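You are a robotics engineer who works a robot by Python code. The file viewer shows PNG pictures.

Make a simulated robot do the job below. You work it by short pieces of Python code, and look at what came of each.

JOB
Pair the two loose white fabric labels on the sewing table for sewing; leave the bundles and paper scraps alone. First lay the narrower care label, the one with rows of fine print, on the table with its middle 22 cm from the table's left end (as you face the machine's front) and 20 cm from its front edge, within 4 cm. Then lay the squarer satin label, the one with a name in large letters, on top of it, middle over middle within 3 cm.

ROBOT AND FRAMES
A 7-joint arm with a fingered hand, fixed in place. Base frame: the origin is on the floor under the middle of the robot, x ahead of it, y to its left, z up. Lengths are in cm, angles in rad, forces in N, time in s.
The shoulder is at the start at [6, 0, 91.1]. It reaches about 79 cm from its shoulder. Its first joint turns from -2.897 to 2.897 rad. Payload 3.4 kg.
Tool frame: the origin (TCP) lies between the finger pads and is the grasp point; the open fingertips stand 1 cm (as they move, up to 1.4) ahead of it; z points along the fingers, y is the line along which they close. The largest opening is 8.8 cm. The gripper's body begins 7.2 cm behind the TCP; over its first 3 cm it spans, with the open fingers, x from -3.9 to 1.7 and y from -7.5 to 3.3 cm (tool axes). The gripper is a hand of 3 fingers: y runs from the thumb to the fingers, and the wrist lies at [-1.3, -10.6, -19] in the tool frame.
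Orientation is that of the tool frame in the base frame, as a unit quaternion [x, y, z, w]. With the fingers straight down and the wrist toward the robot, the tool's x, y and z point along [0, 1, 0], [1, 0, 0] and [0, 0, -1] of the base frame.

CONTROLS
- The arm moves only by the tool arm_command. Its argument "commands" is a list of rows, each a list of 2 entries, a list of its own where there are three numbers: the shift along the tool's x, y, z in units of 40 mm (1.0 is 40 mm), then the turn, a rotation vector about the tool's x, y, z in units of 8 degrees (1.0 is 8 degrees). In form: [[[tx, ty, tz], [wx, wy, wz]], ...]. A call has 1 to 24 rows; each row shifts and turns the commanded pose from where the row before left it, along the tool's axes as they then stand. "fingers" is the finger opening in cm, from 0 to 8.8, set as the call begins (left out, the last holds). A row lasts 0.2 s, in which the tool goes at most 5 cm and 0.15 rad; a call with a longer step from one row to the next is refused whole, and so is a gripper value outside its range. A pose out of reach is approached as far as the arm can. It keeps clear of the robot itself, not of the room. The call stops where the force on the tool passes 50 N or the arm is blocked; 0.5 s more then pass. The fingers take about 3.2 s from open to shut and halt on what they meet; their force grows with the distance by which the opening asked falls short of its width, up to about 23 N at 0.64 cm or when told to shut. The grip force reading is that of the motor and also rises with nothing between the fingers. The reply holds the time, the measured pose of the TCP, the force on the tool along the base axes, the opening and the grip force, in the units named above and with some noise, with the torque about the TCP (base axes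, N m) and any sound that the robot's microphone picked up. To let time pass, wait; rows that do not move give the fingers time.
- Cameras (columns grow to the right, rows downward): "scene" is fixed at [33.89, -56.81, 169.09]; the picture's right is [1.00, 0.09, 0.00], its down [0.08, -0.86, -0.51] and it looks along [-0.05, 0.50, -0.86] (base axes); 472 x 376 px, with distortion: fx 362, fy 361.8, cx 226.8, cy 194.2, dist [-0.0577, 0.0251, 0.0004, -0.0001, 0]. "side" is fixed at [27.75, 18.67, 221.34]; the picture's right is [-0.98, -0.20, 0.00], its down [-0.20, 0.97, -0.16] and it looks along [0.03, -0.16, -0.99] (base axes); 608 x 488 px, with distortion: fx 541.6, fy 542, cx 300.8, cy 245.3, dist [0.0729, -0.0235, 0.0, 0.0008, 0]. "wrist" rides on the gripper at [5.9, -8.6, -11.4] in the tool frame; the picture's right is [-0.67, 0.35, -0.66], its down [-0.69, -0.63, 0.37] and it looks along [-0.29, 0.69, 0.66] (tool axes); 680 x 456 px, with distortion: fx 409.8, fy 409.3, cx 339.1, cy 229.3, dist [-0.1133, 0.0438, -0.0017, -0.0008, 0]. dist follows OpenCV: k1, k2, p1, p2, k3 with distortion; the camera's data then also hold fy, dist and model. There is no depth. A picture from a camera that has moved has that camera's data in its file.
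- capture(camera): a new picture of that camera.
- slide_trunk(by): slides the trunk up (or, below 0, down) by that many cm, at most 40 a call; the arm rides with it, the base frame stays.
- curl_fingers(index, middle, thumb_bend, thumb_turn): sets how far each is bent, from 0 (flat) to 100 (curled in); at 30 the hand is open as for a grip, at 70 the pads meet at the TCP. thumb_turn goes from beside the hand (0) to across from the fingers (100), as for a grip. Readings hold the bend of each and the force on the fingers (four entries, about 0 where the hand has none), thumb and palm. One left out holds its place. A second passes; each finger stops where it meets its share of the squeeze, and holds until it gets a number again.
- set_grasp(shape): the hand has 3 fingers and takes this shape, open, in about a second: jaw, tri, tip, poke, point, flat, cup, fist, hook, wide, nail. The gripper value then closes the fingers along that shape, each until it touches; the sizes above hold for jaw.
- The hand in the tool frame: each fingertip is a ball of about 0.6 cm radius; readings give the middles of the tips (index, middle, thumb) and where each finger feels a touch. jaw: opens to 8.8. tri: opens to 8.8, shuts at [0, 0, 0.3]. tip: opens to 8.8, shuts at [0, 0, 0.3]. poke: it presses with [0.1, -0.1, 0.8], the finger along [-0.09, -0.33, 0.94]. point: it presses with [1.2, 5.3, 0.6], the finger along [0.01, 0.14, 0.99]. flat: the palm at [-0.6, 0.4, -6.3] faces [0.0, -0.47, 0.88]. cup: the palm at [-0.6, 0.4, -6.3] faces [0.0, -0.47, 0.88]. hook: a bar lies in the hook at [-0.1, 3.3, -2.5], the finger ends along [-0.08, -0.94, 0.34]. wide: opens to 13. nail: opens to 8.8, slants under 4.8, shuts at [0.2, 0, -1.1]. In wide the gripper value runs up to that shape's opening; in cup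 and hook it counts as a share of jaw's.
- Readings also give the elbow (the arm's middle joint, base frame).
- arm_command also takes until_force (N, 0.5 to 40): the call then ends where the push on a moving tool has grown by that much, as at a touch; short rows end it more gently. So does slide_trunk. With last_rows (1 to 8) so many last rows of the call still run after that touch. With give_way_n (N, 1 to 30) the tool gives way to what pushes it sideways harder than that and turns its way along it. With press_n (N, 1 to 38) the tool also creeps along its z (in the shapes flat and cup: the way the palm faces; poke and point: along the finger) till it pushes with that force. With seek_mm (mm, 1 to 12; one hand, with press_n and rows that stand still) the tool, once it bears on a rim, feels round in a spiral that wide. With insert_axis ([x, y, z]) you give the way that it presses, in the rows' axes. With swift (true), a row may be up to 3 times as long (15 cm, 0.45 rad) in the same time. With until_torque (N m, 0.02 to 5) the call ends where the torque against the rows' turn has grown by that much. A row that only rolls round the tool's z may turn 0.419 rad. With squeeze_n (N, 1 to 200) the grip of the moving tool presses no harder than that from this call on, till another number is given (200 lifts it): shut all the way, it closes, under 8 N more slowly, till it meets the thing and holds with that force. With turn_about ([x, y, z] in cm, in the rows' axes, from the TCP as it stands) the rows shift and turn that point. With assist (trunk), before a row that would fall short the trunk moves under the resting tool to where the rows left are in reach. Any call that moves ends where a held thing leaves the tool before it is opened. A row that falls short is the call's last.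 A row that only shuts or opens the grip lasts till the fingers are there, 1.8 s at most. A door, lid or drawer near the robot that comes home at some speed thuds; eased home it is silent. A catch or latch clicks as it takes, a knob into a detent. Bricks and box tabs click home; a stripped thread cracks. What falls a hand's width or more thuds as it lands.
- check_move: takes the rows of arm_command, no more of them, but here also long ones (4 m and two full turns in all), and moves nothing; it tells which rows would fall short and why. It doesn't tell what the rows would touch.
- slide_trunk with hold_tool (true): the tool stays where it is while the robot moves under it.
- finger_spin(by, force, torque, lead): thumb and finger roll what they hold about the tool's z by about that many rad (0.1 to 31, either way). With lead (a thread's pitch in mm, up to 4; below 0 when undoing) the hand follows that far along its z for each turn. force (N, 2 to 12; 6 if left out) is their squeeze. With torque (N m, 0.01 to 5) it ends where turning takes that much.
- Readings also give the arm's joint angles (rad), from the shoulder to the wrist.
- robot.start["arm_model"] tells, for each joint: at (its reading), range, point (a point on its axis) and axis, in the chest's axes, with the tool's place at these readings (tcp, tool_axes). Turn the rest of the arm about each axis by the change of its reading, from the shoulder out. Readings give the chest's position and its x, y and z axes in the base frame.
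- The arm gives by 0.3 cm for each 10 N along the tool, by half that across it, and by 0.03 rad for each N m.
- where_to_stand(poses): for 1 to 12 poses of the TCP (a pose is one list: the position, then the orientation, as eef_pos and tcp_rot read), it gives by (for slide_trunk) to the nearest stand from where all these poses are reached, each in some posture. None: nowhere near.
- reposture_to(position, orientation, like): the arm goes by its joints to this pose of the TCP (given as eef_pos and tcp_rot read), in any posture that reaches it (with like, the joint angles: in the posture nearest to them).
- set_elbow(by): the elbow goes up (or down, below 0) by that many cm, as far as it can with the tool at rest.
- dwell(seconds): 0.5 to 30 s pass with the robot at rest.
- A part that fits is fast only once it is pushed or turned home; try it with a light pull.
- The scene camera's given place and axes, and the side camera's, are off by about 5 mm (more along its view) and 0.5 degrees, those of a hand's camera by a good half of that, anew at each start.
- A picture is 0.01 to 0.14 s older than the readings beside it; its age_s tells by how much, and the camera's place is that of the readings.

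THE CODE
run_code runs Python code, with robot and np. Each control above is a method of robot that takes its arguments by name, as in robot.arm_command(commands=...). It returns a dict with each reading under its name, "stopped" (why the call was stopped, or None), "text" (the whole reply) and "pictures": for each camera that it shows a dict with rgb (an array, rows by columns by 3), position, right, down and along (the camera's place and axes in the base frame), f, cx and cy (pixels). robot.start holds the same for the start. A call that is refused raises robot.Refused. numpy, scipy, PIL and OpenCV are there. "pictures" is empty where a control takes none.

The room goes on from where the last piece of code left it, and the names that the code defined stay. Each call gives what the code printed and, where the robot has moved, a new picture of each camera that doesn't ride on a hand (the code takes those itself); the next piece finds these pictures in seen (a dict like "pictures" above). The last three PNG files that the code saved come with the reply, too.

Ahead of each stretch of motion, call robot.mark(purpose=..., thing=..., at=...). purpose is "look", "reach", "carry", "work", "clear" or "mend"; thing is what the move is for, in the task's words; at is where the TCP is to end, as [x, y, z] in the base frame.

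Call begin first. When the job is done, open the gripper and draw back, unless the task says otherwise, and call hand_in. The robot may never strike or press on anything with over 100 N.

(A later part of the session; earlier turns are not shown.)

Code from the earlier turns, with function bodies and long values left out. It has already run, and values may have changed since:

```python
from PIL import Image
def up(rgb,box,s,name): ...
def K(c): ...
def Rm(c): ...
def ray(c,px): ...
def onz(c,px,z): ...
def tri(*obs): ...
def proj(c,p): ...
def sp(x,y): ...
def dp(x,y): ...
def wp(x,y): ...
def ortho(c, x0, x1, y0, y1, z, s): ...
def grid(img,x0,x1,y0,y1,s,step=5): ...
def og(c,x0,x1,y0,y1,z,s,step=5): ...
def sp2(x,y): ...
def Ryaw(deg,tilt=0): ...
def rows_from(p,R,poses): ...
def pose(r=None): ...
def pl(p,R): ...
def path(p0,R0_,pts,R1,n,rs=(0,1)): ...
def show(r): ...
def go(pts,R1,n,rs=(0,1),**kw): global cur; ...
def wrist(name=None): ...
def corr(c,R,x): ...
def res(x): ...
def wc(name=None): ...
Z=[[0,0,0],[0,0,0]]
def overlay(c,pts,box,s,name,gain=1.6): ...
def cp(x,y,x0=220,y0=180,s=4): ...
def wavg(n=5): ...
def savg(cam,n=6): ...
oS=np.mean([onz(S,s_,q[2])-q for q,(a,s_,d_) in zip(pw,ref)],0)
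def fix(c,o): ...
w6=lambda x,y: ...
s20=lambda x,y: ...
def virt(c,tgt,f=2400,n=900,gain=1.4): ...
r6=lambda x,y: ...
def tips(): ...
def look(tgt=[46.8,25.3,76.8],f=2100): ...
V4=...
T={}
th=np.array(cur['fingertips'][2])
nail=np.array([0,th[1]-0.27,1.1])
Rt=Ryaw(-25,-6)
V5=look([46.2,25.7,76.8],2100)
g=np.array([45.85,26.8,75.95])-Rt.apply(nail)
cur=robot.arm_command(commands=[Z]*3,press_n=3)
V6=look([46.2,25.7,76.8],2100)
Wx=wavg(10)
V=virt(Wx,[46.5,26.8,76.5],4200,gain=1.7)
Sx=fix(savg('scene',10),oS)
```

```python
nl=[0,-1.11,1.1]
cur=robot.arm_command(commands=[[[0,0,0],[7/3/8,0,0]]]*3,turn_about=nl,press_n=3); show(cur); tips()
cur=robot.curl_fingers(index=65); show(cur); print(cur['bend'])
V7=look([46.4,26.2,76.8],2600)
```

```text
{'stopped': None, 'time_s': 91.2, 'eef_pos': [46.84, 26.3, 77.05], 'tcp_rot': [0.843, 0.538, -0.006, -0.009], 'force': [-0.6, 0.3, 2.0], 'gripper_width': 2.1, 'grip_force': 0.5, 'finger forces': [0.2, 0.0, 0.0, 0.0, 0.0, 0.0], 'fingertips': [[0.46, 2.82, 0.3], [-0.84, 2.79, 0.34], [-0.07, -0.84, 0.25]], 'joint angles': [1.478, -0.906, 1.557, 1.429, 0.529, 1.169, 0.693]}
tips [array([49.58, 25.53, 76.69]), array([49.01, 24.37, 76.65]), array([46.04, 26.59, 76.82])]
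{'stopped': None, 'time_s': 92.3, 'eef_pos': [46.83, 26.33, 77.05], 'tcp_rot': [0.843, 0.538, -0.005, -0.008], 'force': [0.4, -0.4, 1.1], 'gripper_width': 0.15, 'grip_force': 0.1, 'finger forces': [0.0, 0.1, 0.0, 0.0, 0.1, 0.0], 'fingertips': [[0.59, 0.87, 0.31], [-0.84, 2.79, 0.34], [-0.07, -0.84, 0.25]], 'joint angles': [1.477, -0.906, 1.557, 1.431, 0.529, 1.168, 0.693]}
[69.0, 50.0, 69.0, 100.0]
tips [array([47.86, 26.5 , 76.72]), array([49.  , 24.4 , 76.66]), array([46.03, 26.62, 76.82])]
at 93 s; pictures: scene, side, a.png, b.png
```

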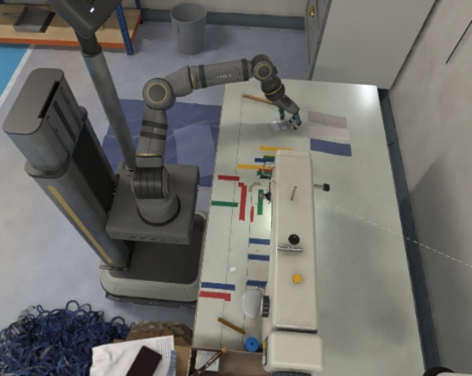

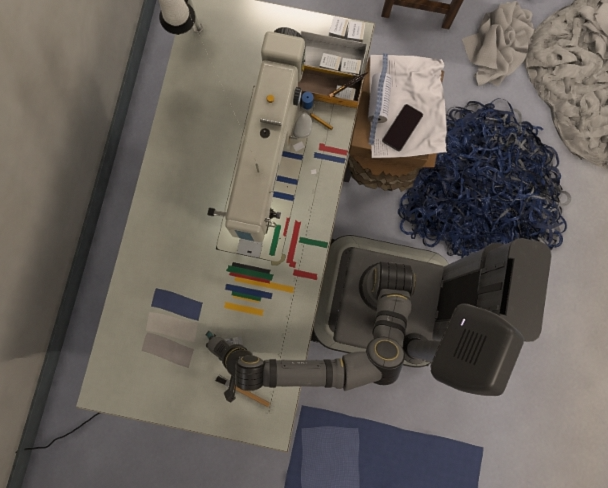

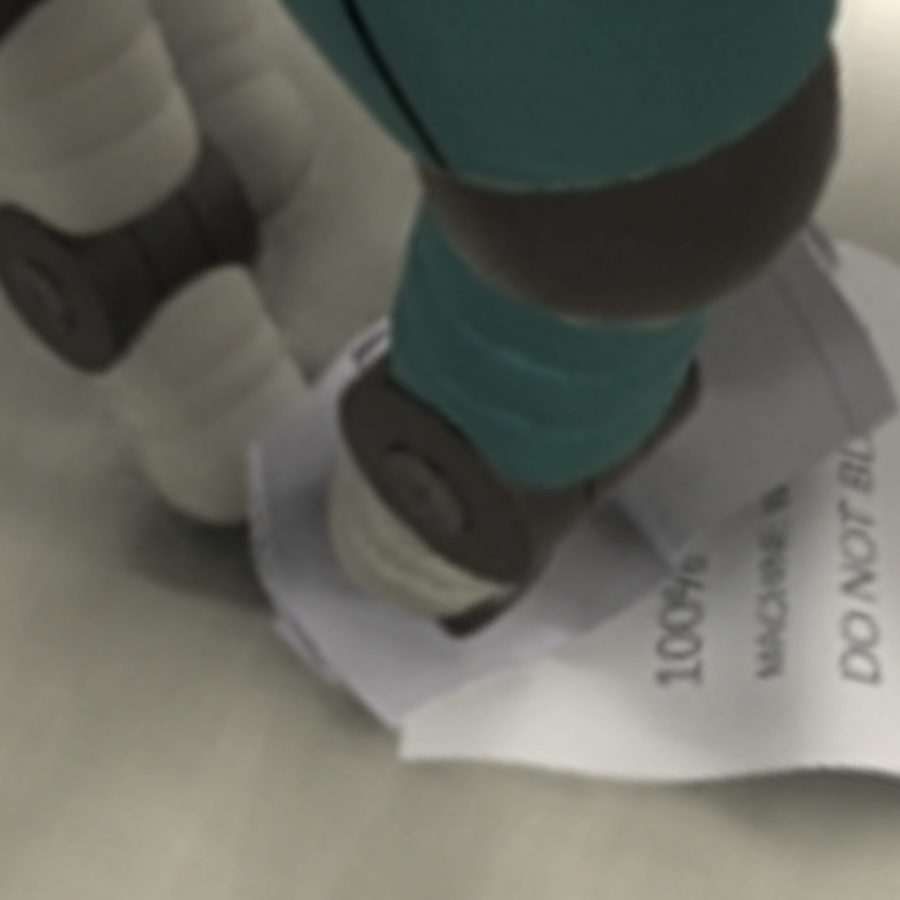

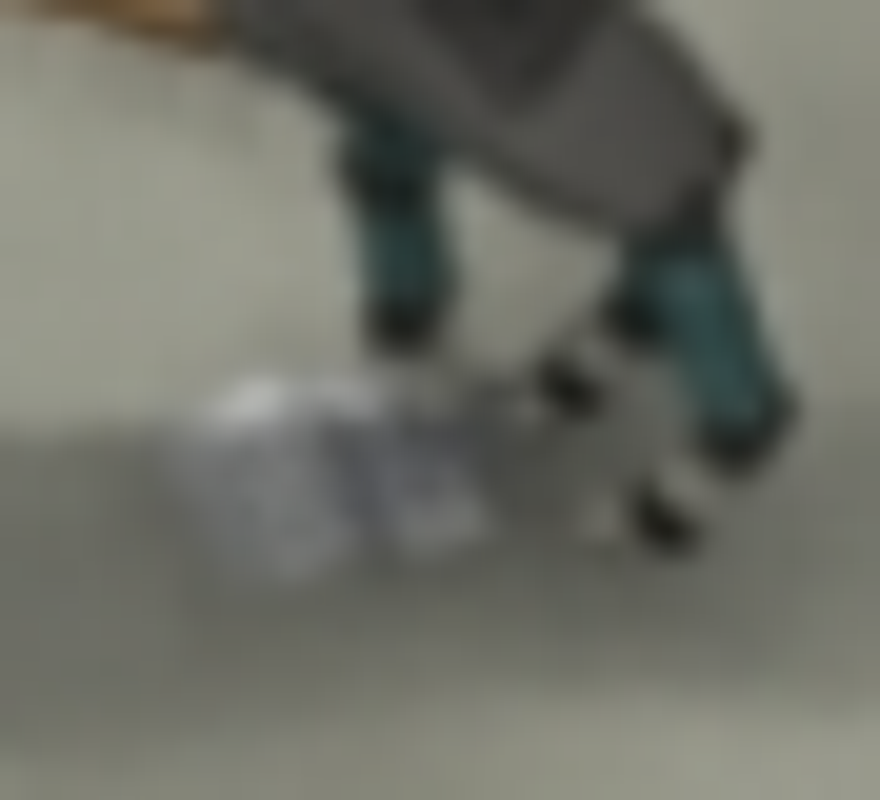

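```python
rows=[[[0,0,0],[-28/7/8,0,0]]]*7
print(robot.check_move(commands=rows)['text'])
cur=robot.arm_command(commands=rows,turn_about=nl,press_n=3); show(cur)
V8=look([46.4,26.2,76.8],2600)
```

```text
every row is in reach
fingertips at the last pose, as now bent (base frame): [[47.7, 26.6, 77.0], [48.8, 24.4, 78.0], [46.2, 26.6, 76.5]]
{'stopped': None, 'time_s': 94.4, 'eef_pos': [46.15, 26.48, 77.27], 'tcp_rot': [0.819, 0.525, 0.126, 0.196], 'force': [-1.6, -0.4, 3.5], 'gripper_width': 0.0, 'grip_force': 0.1, 'finger forces': [0.0, 0.0, 0.0, 0.0, 0.0, 0.1], 'fingertips': [[0.65, 0.59, 0.29], [-0.84, 2.79, 0.34], [0.04, -0.61, 0.24]], 'joint angles': [1.185, -1.236, 1.384, 1.71, 0.433, 0.841, 0.888]}
tips [array([47.02, 26.8 , 77.28]), array([48.2 , 24.61, 78.23]), array([45.77, 26.7 , 76.78])]
at 94 s; pictures: scene, side, a.png, b.png
```

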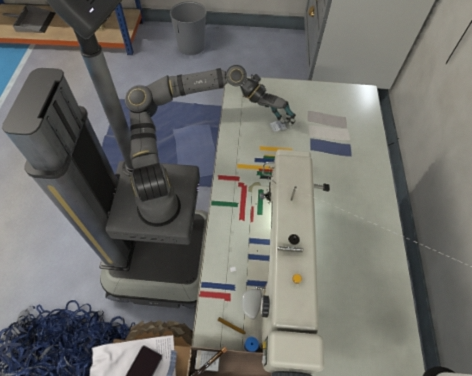

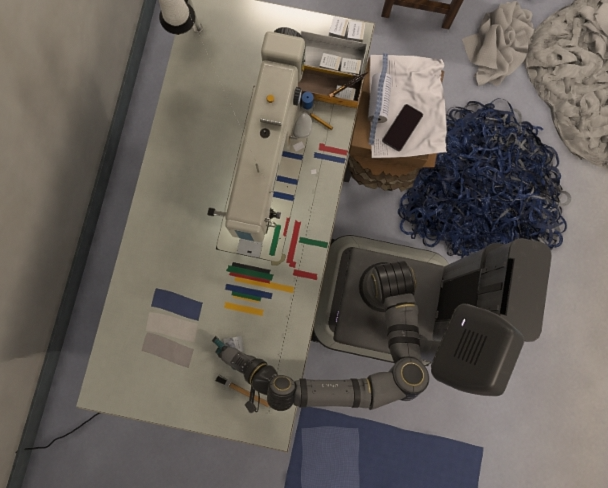

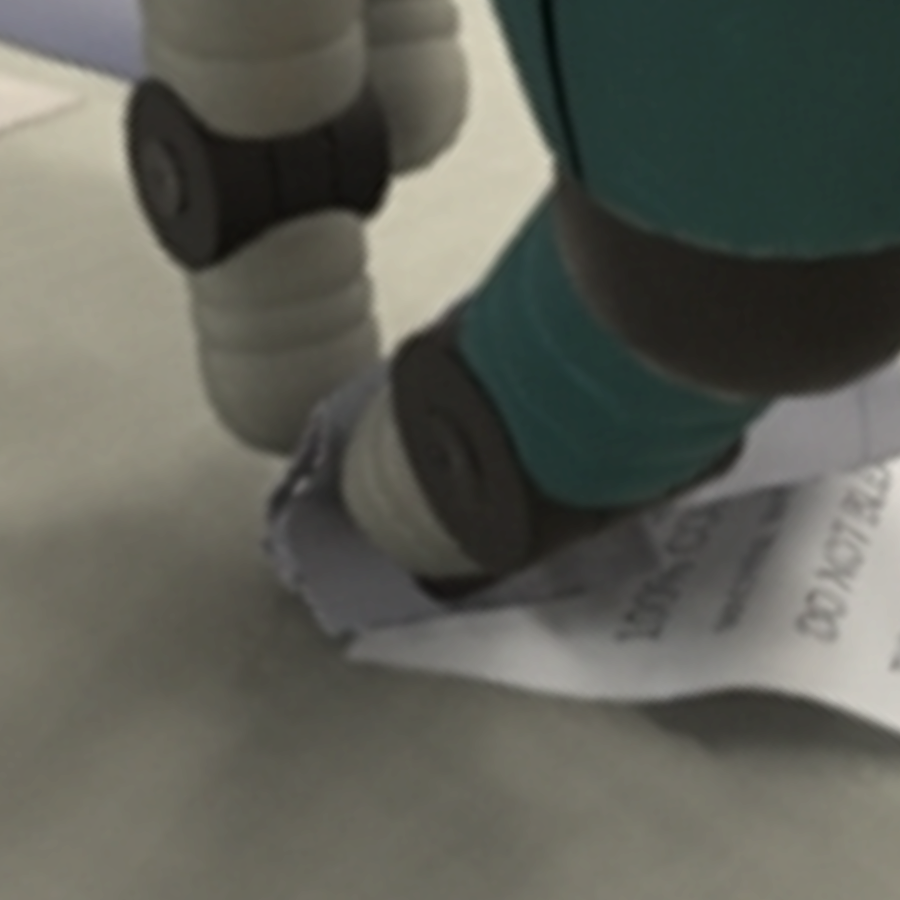

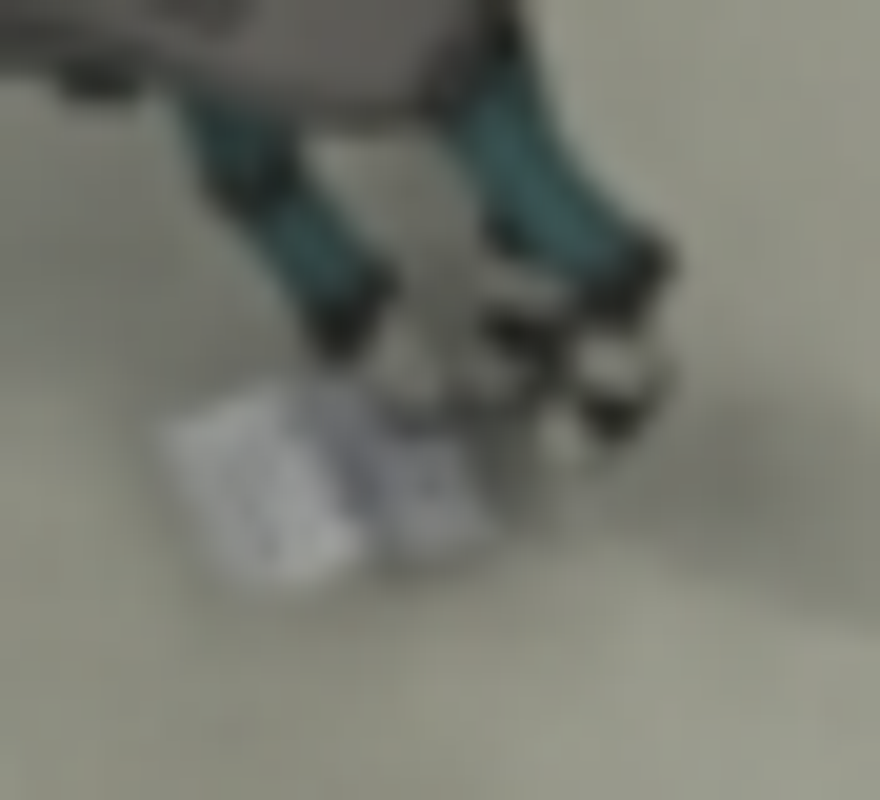

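```python
cur=robot.arm_command(commands=[Z],squeeze_n=5)
cur=robot.curl_fingers(index=75); show(cur); print(cur['bend'])
p,R=pose()
r=go([p+[0.1,0,0.8],p+[0.9,-0.3,1.6]],R,6)
V9=look([46.8,25.8,77.8],2200)
```

```text
{'stopped': None, 'time_s': 95.7, 'eef_pos': [46.16, 26.48, 77.31], 'tcp_rot': [0.819, 0.525, 0.127, 0.196], 'force': [0.2, 1.0, 4.5], 'gripper_width': 0.0, 'grip_force': 0.1, 'finger forces': [0.0, 0.0, 0.0, 0.0, 0.1, 0.1], 'fingertips': [[0.53, 0.53, 0.26], [-0.84, 2.79, 0.34], [0.04, -0.61, 0.24]], 'joint angles': [1.183, -1.237, 1.382, 1.71, 0.433, 0.841, 0.89]}
[71.0, 50.0, 70.0, 100.0]
{'stopped': None, 'time_s': 97.3, 'eef_pos': [47.15, 26.27, 78.69], 'tcp_rot': [0.819, 0.524, 0.125, 0.196], 'force': [0.9, -0.3, 0.1], 'gripper_width': 0.0, 'grip_force': 0.1, 'finger forces': [0.0, 0.0, 0.0, 0.0, 0.1, 0.1], 'fingertips': [[0.42, 0.04, -0.1], [-0.84, 2.79, 0.34], [0.02, -0.98, 0.28]], 'joint angles': [1.222, -1.204, 1.372, 1.667, 0.422, 0.855, 0.866]}
tips [array([47.32, 26.66, 78.8 ]), array([49.2 , 24.4 , 79.65]), array([46.48, 26.6 , 78.  ])]
at 97 s; pictures: scene, side, a.png, b.png
```

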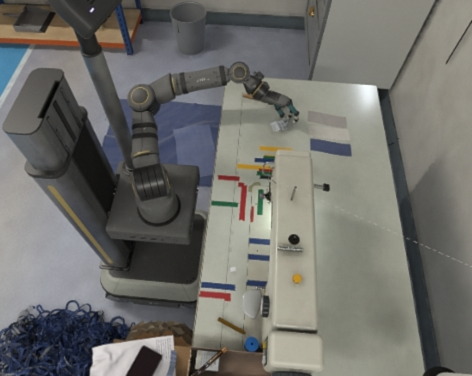

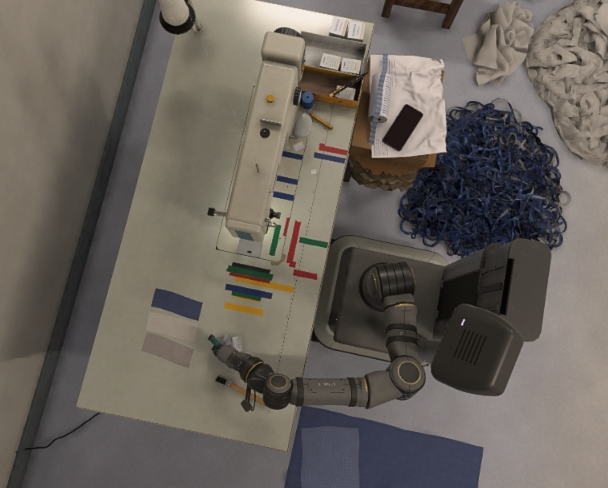

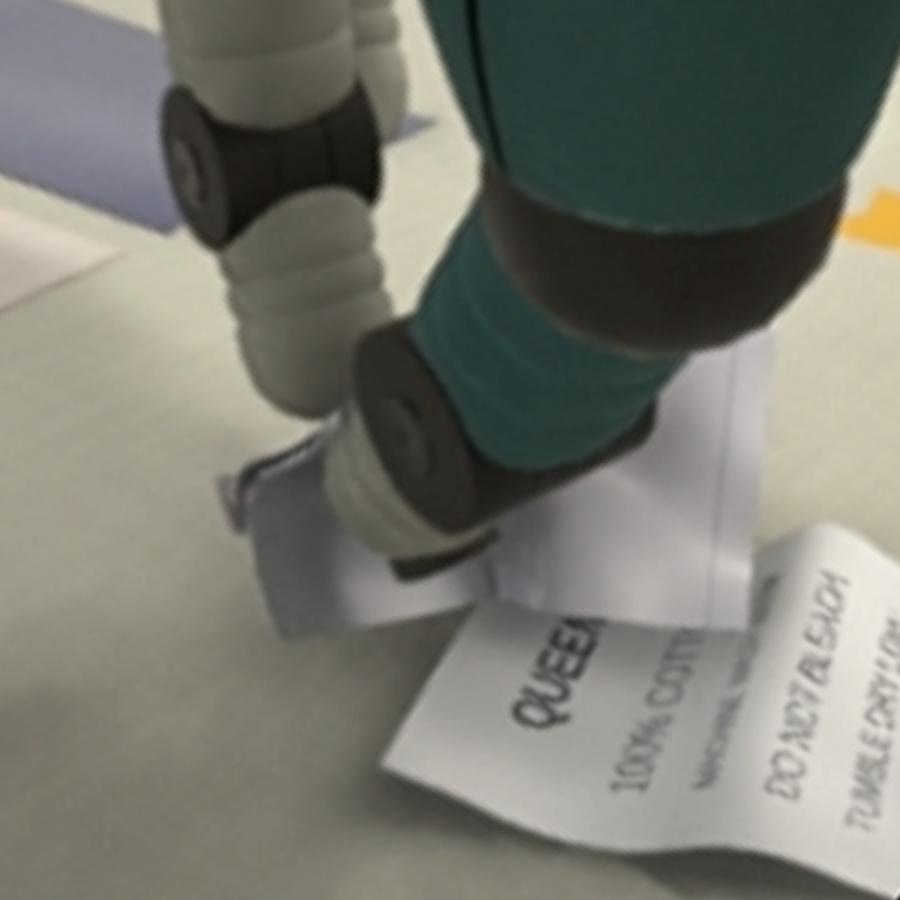

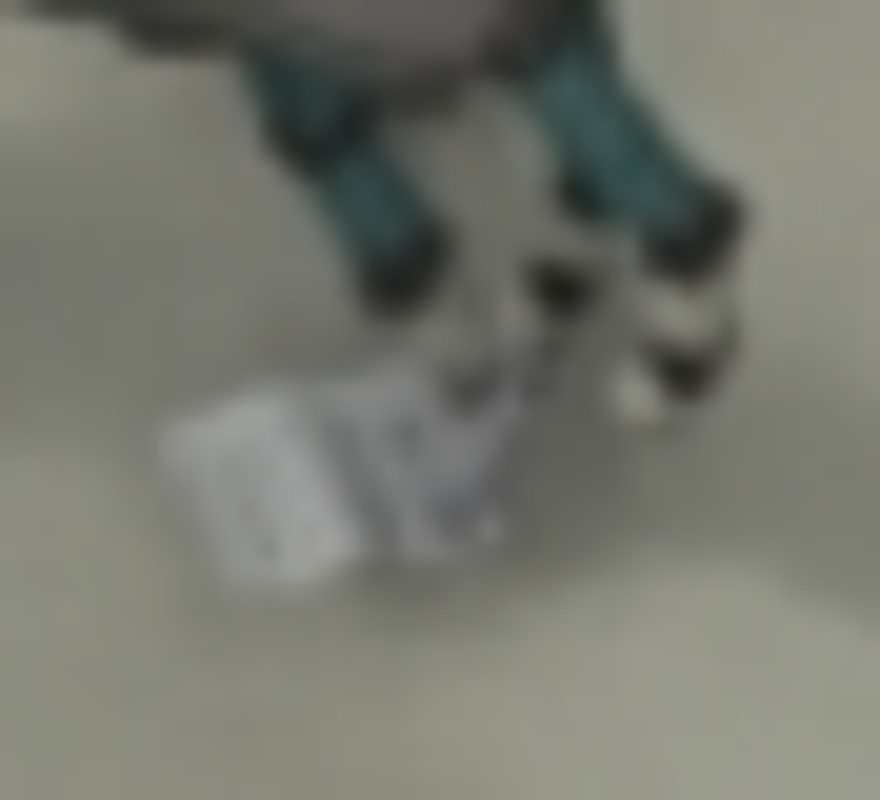

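```python
p,R=pose()
def ontool(V,a,x):
    o,d=ray(V,a); p,R=pose(); o_=R.inv().apply(o-p); d_=R.inv().apply(d); return o+d*(x-o_[0])/d_[0]
for nm,a in dict(nearL=(282,638),R1=(255,560),R2=(248,490),R5=(238,530),hemtip=(218,480),up=(335,420),nearM=(490,600),nearR=(750,628),R2R=(772,330)).items():
    print(nm,[ontool(V9,a,x) for x in ((0.9,1.3,1.7) if nm not in('nearM','nearR','R2R') else (-0.5,-1.5,-2.5))])
Wx=wavg(10); V=virt(Wx,[47.2,26.8,77.8],4000,gain=1.7); Image.fromarray(V['rgb']).save('a.png')
```

```text
nearL [array([47.22, 27.23, 76.73]), array([46.49, 28.01, 77.39]), array([45.76, 28.78, 78.05])]
R1 [array([47.63, 27.04, 77.14]), array([46.87, 27.83, 77.77]), array([46.11, 28.62, 78.4 ])]
R2 [array([47.7 , 27.01, 77.68]), array([46.93, 27.8 , 78.27]), array([46.17, 28.6 , 78.85])]
R5 [array([47.91, 26.91, 77.23]), array([47.13, 27.71, 77.86]), array([46.35, 28.51, 78.48])]
hemtip [array([48.24, 26.76, 77.48]), array([47.44, 27.57, 78.08]), array([46.63, 28.38, 78.68])]
up [array([46.27, 27.67, 78.93]), array([45.62, 28.41, 79.42]), array([44.97, 29.15, 79.91])]
nearM [array([46.13, 26.19, 76.95]), array([47.39, 24.51, 75.69]), array([48.64, 22.82, 74.43])]
nearR [array([43.28, 27.51, 78.45]), array([44.09, 26.03, 77.42]), array([44.91, 24.55, 76.38])]
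R2R [array([43.27, 27.51, 80.32]), array([44.09, 26.03, 79.58]), array([44.9 , 24.55, 78.84])]
at 97 s; pictures: a.png
```

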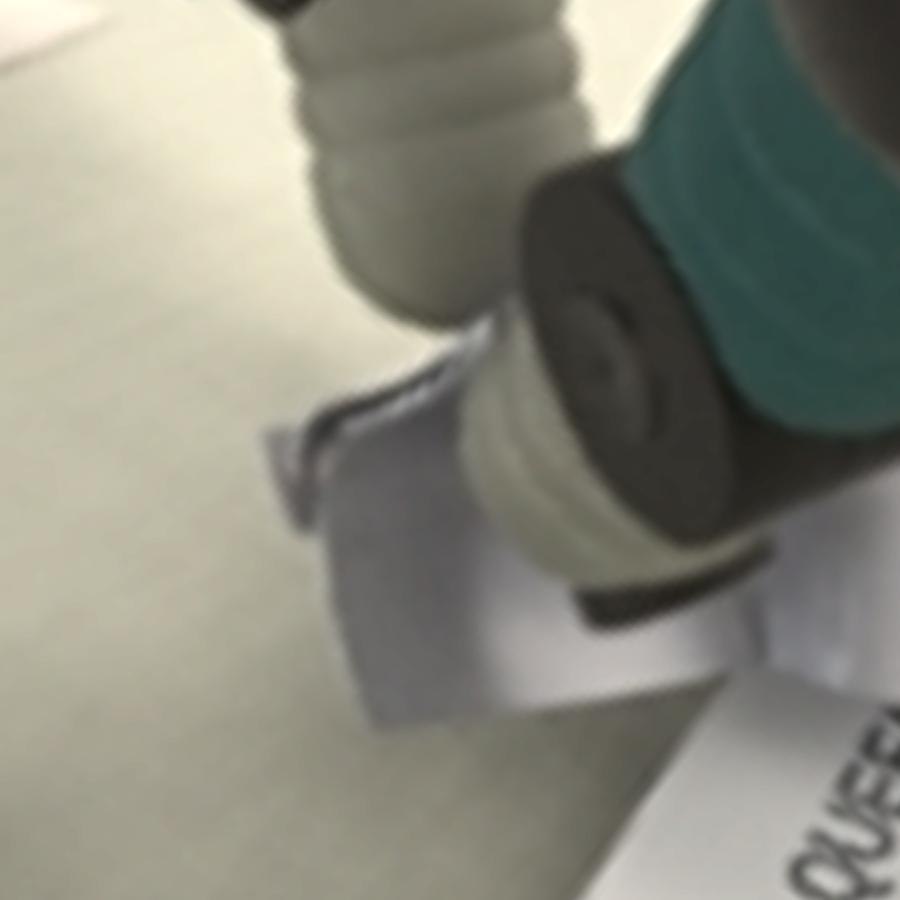

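```python
p,R=pose()
for (x,y) in ((49.5,18.5),(47,17.5),(38,18)):
  for yw in (-70,-80,-90):
    seq=[([x,y,79.2],Ryaw(yw,-27)),([x,y,77.5],Ryaw(yw,-30)),([x,y+2,81],Ryaw(yw,-20)),([x,y+1,81],Ryaw(yw+60,0)),([x,y,81],Ryaw(yw+120,0)),([x,y,80],Ryaw(yw+180,0)),([x,y,77],Ryaw(yw+180,0)),([x,y+2,77.3],Ryaw(yw+180,-27))]
    print(x,y,yw,robot.check_move(commands=rows_from(p,R,seq))['text'].split('\n')[0][:260])
```

```text
49.5 18.5 -70 every row is in reach
49.5 18.5 -80 every row is in reach
49.5 18.5 -90 would fall short: row 1, 2, 3, 4 (row 1: joint 6 at its end (1 is at the shoulder); short by 0.9 cm and 0.105 rad; another posture of the arm reaches the last pose; with assist the robot looks for a place from which the rows are in reach)
47 17.5 -70 every row is in reach
47 17.5 -80 every row is in reach
47 17.5 -90 would fall short: row 3 (row 3: joint 6 at its end (1 is at the shoulder); short by 2.2 cm and 0.087 rad; another posture of the arm reaches the last pose; with assist the robot looks for a place from which the rows are in reach)
38 18 -70 every row is in reach
38 18 -80 every row is in reach
38 18 -90 every row is in reach
at 97 s; pictures: scene, side
```

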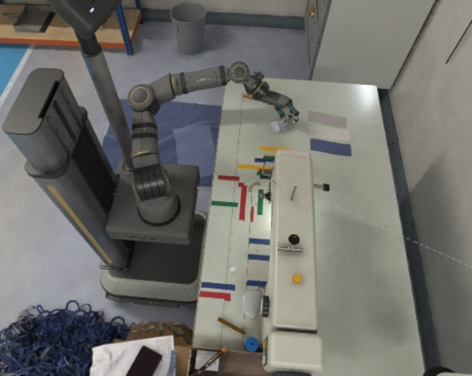

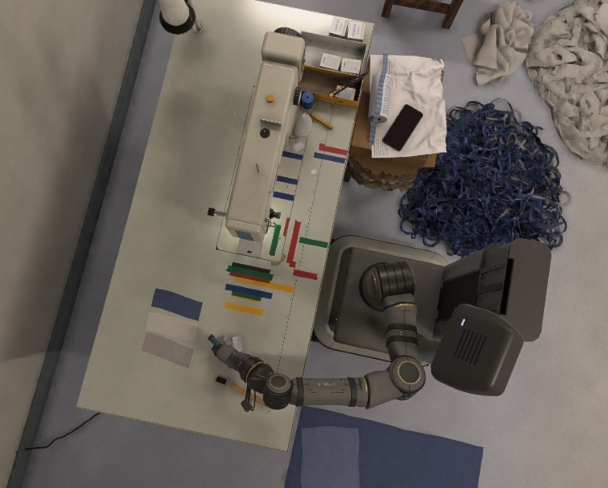

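```python
robot.mark(purpose='mend',thing='satin label',at=[49.5,17.3,77.7])
p,R=pose()
r=go([p+[0.6,-0.6,1.3],[49.3,19.5,79.9],[49.5,17.2,78.9]],Ryaw(-70,-27),16,(0.1,0.95)); print(cur['elbow'])
Va=look([48.8,17.5,77.6],2200)
```

```text
{'stopped': None, 'time_s': 100.9, 'eef_pos': [49.64, 17.16, 78.81], 'tcp_rot': [0.959, 0.167, 0.043, 0.227], 'force': [-0.3, -0.4, -0.1], 'gripper_width': 0.0, 'grip_force': 0.1, 'finger forces': [0.0, 0.1, 0.0, 0.1, 0.1, 0.1], 'fingertips': [[0.42, 0.04, -0.1], [-0.84, 2.79, 0.34], [0.02, -0.98, 0.28]], 'joint angles': [1.738, -1.223, 1.51, 1.134, 0.182, 1.552, 1.349]}
[13.6, 23.61, 83.94]
tips [array([50.03, 17.31, 78.92]), array([49.74, 14.38, 79.75]), array([49.41, 17.87, 78.12])]
at 101 s; pictures: scene, side, a.png, b.png
```

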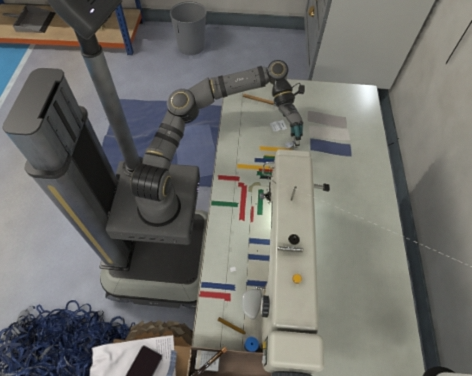

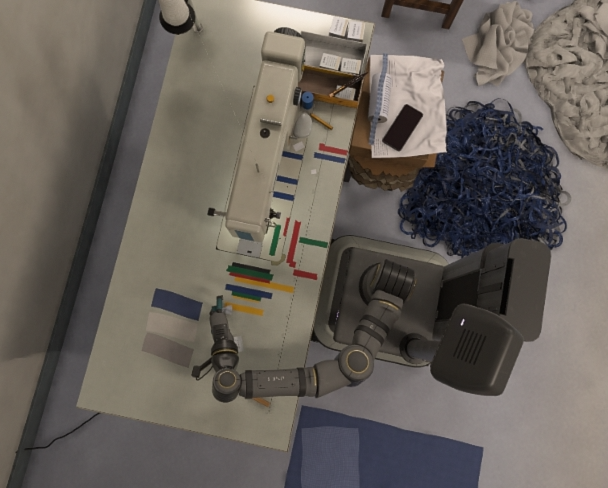

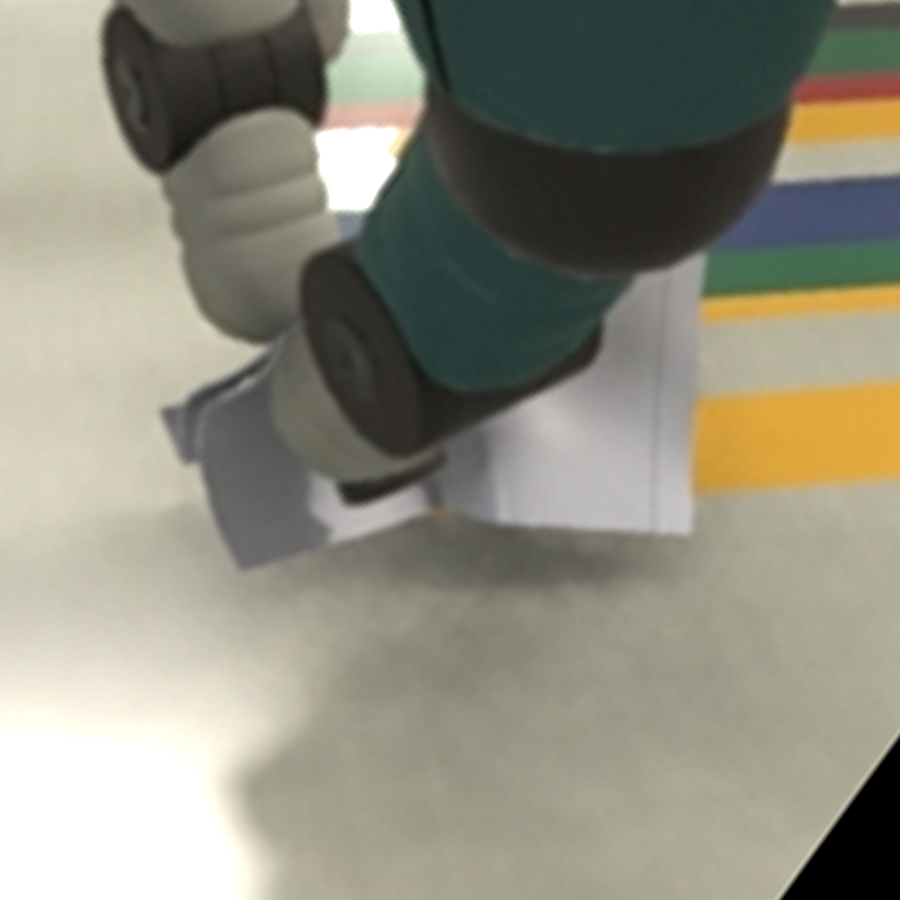

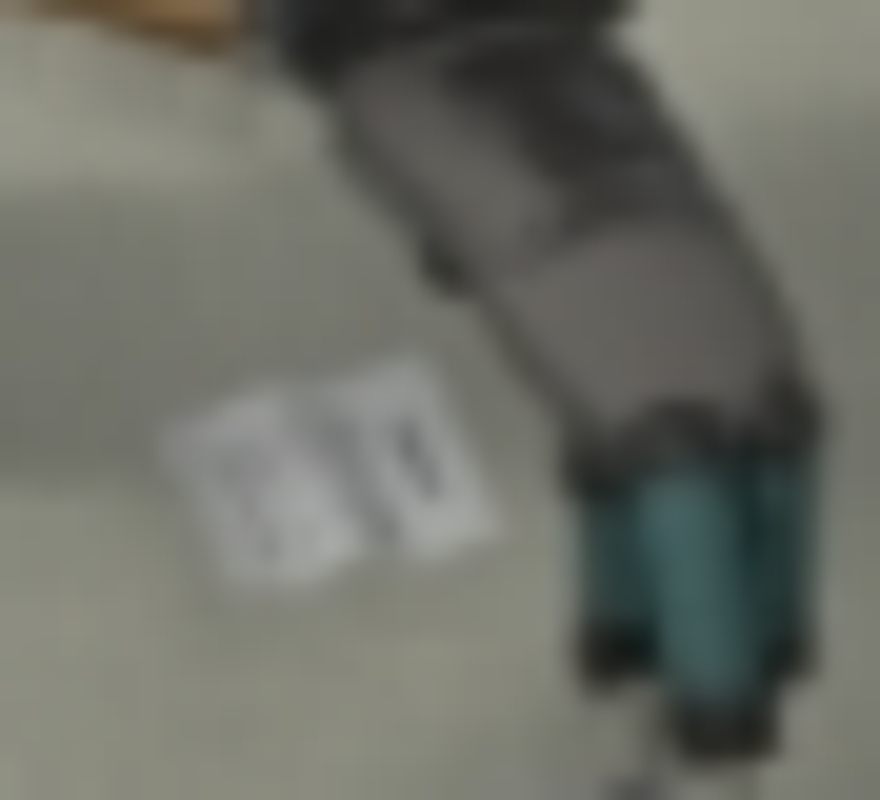

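```python
bk=-Ryaw(-70).apply([0,1,0]); p,R=pose()
r=go([p+0.8*bk+[0,0,-1.1]],Ryaw(-70,-27),5,until_force=2.5)
cur=robot.curl_fingers(index=62); show(cur)
Vb=virt(wc(),[48.5,18.3,76.8],2200); Image.fromarray(Vb['rgb']).save('c.png'); tips()
p,R=pose()
r=go([p+1.8*bk+[0,0,0.05]],Ryaw(-70,-27),6)
def look(tgt,f=2100,box=(262,115,312,160)):
    V=virt(wavg(3),tgt,f); Image.fromarray(V['rgb']).save('a.png')
    Sx=savg('scene',4); up(Sx['rgb'],box,18,'b.png'); tips(); return V
Vc=look([48.3,18.8,76.8],2200)
```

```text
{'stopped': None, 'time_s': 102.4, 'eef_pos': [49.39, 17.88, 77.71], 'tcp_rot': [0.958, 0.167, 0.038, 0.231], 'force': [0.3, 0.2, -0.3], 'gripper_width': 0.0, 'grip_force': 0.1, 'finger forces': [0.0, 0.0, 0.1, 0.0, 0.0, 0.1], 'fingertips': [[0.42, 0.04, -0.1], [-0.84, 2.79, 0.34], [0.02, -0.98, 0.28]], 'joint angles': [1.735, -1.248, 1.522, 1.126, 0.187, 1.564, 1.365]}
{'stopped': None, 'time_s': 103.7, 'eef_pos': [49.4, 17.89, 77.71], 'tcp_rot': [0.958, 0.167, 0.038, 0.231], 'force': [-0.2, -0.1, 0.0], 'gripper_width': 0.47, 'grip_force': 0.1, 'finger forces': [0.0, 0.0, 0.1, 0.0, 0.1, 0.1], 'fingertips': [[0.55, 1.15, 0.32], [-0.84, 2.79, 0.34], [0.1, -0.91, 0.39]], 'joint angles': [1.735, -1.246, 1.522, 1.124, 0.187, 1.564, 1.365]}
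tips [array([50.31, 16.97, 77.95]), array([49.5 , 15.12, 78.68]), array([49.28, 18.52, 76.95])]
{'stopped': None, 'time_s': 105.4, 'eef_pos': [48.78, 19.73, 77.72], 'tcp_rot': [0.957, 0.172, 0.04, 0.232], 'force': [-0.8, -0.2, 0.3], 'gripper_width': 0.77, 'grip_force': 0.1, 'finger forces': [0.0, 0.1, 0.0, 0.0, 0.0, 0.0], 'fingertips': [[0.52, 1.37, 0.24], [-0.84, 2.79, 0.34], [0.1, -0.91, 0.39]], 'joint angles': [1.733, -1.253, 1.525, 1.072, 0.192, 1.609, 1.377]}
tips [array([49.73, 18.67, 78.13]), array([48.91, 16.97, 78.7 ]), array([48.65, 20.36, 76.96])]
at 105 s; pictures: scene, side, c.png, a.png, b.png
```

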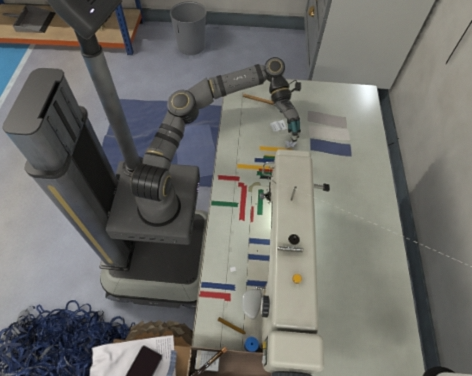

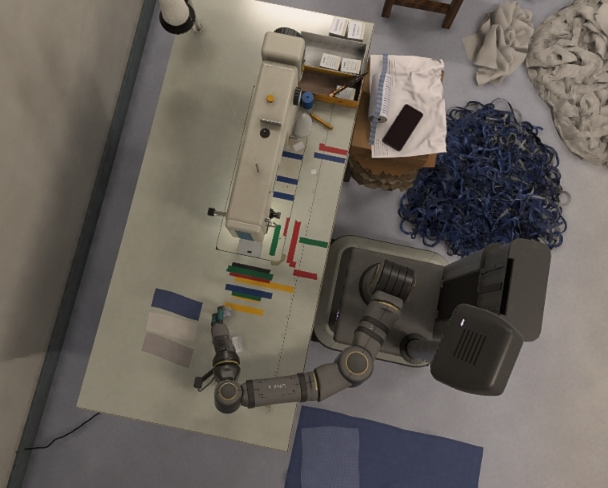

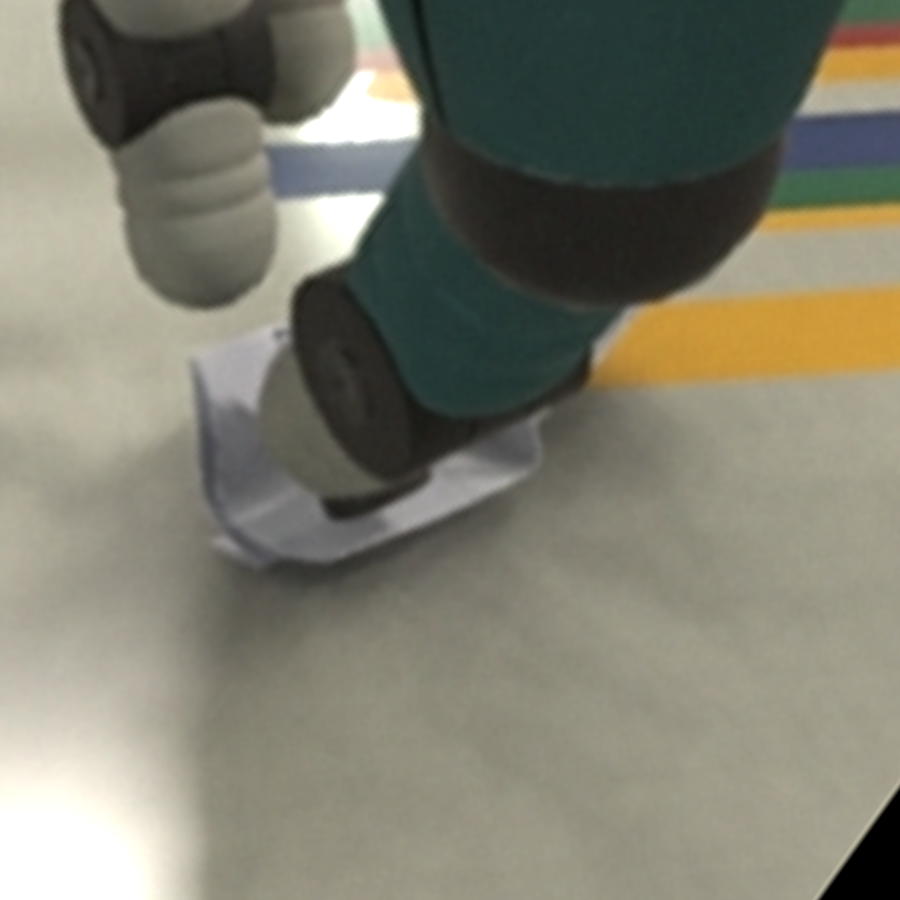

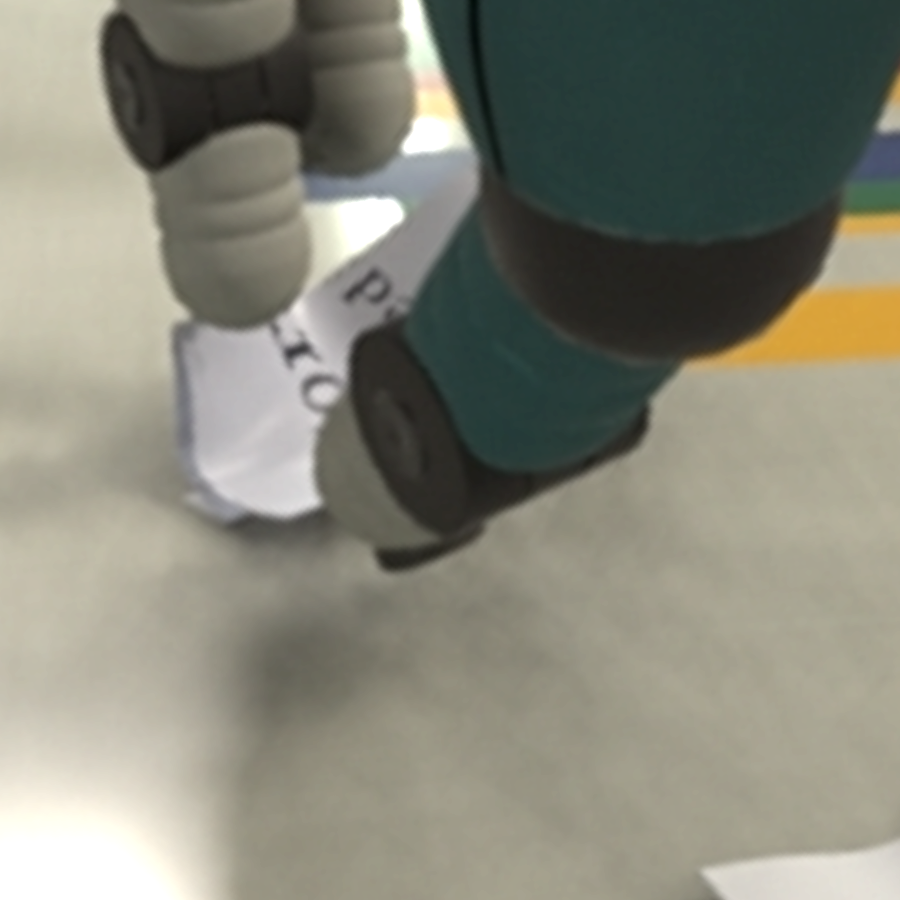

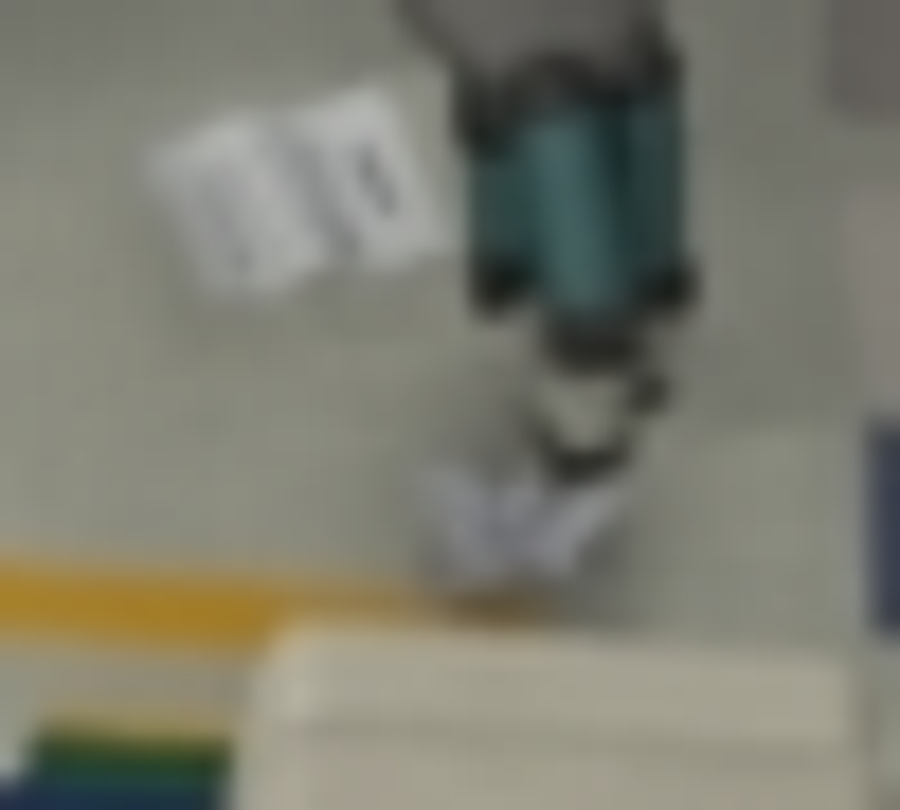

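```python
p,R=pose()
r=go([p+[0,0,1.6],[48.9,18.3,80.6]],Ryaw(-68,3),9)
Vd=look([48.8,18,76.8],2400)
Dg=savg('side',4); up(Dg['rgb'],(205,295,255,340),18,'c.png')
```

```text
{'stopped': None, 'time_s': 107.6, 'eef_pos': [48.83, 18.24, 80.68], 'tcp_rot': [0.981, 0.19, -0.005, -0.027], 'force': [1.4, 0.0, -1.2], 'gripper_width': 0.77, 'grip_force': 0.0, 'finger forces': [0.0, 0.0, 0.1, 0.0, 0.0, 0.0], 'fingertips': [[0.52, 1.37, 0.24], [-0.84, 2.79, 0.34], [0.1, -0.91, 0.39]], 'joint angles': [1.864, -0.935, 1.611, 1.059, 0.412, 1.665, 1.234]}
tips [array([49.82, 17.18, 80.37]), array([49.08, 15.36, 80.19]), array([48.58, 19.14, 80.34])]
at 108 s; pictures: scene, side, a.png, b.png, c.png
```

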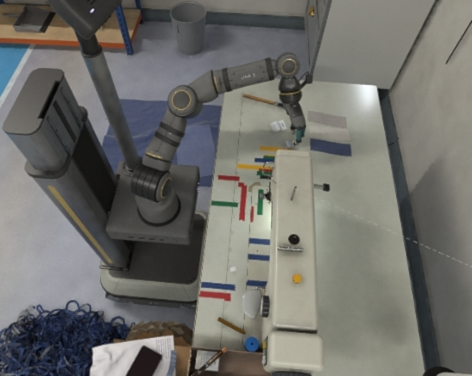

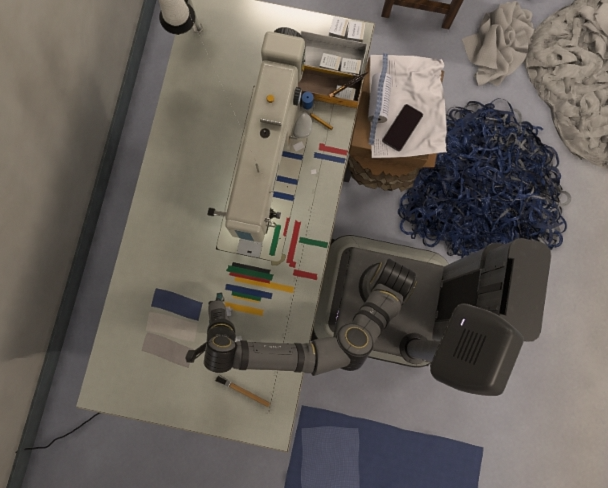

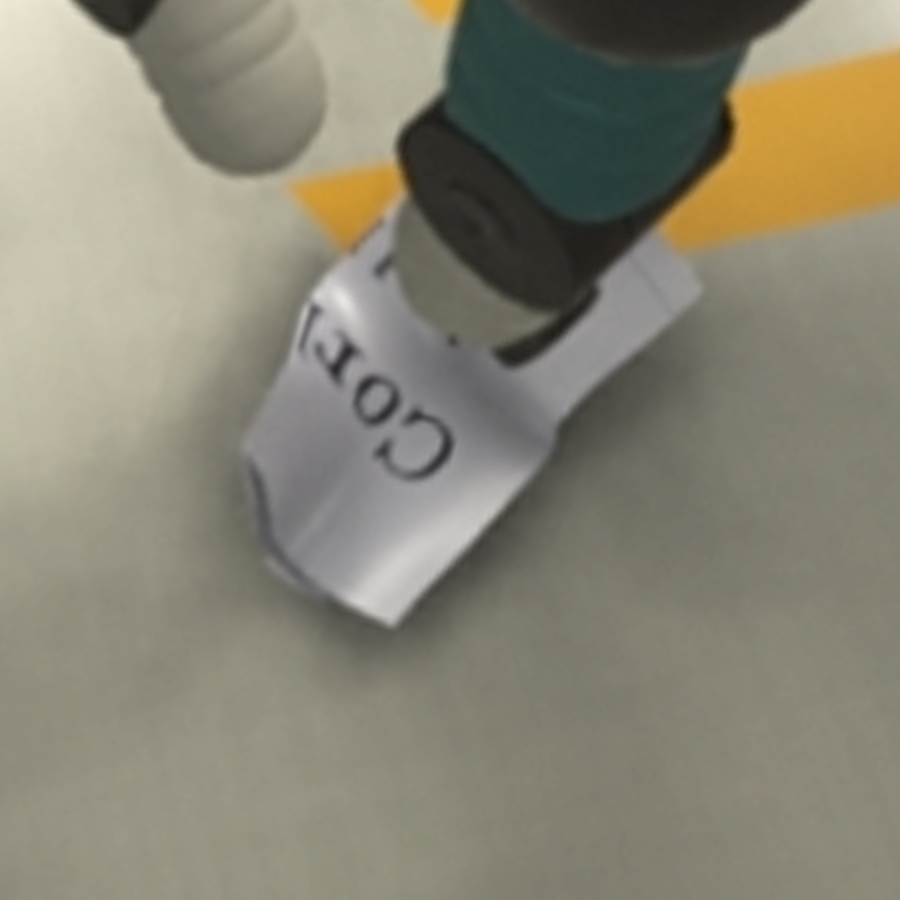

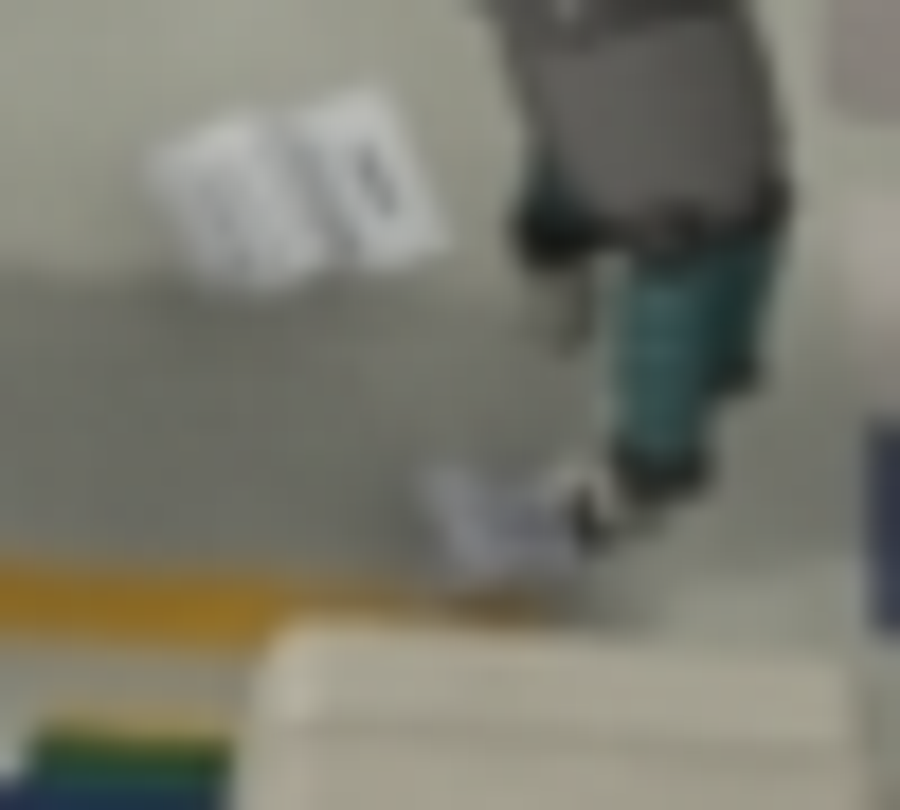

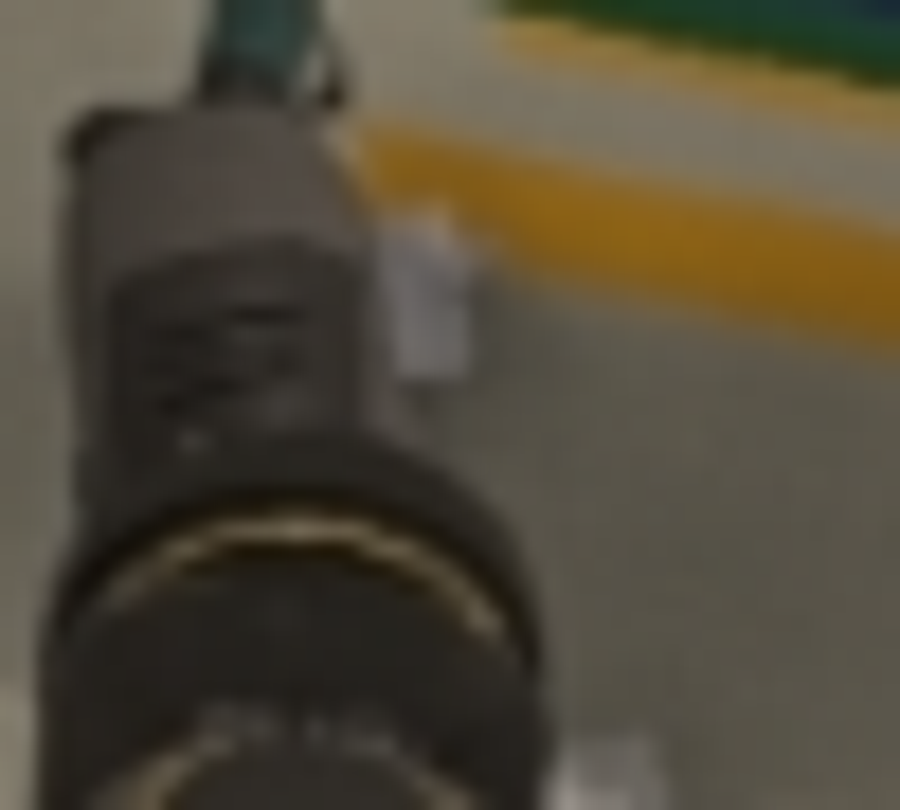

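```python
for nm,a,b in [('ridgeL',(176,325),(243,450)),('nearL',(288,518),(396,629)),('hemtip',(184,497),(266,565)),('valley',(228,524),(318,597)),('o',(318,392),(378,398)),('r',(295,353),(335,355)),('d',(368,285),(385,255))]:
    print(nm,tri((Vc,a),(Vd,b)))
print('nearM',tri((Vb,(541,455)),(Vd,(555,440))),'nearL',tri((Vb,(325,561)),(Vd,(396,629))),'ridgeL',tri((Vb,(192,360)),(Vd,(243,450))))
for nm,a in dict(ridgeM=(318,288),nearM=(555,440),nearR=(703,290)).items():
    print(nm,[onz(Vd,a,z) for z in (76.2,76.6,77,77.5,78)])
```

```text
ridgeL (array([50.37, 18.08, 77.62]), [0.04, 0.04])
nearL (array([49.57, 19.27, 76.54]), [0.01, 0.01])
hemtip (array([50.36, 18.3 , 76.26]), [0.02, 0.02])
valley (array([50.03, 18.64, 76.18]), [0.02, 0.02])
o (array([49.2 , 17.28, 76.64]), [0.01, 0.01])
r (array([49.41, 16.9 , 76.83]), [0.03, 0.03])
d (array([48.79, 16.28, 77.15]), [0.07, 0.07])
nearM (array([47.85, 17.97, 76.52]), [0.08, 0.08]) nearL (array([49.54, 19.26, 76.53]), [0.04, 0.04]) ridgeL (array([50.34, 18.  , 77.49]), [0.06, 0.06])
ridgeM [array([49.33, 15.77, 76.2 ]), array([49.38, 16.06, 76.6 ]), array([49.43, 16.35, 77.  ]), array([49.5 , 16.72, 77.5 ]), array([49.57, 17.08, 78.  ])]
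nearM [array([47.85, 17.77, 76.2 ]), array([47.94, 18.01, 76.6 ]), array([48.03, 18.25, 77.  ]), array([48.15, 18.56, 77.5 ]), array([48.26, 18.86, 78.  ])]
nearR [array([46.21, 16.68, 76.2 ]), array([46.34, 16.94, 76.6 ]), array([46.47, 17.21, 77.  ]), array([46.63, 17.55, 77.5 ]), array([46.8 , 17.88, 78.  ])]
at 108 s; pictures: none, as the robot has not moved
```

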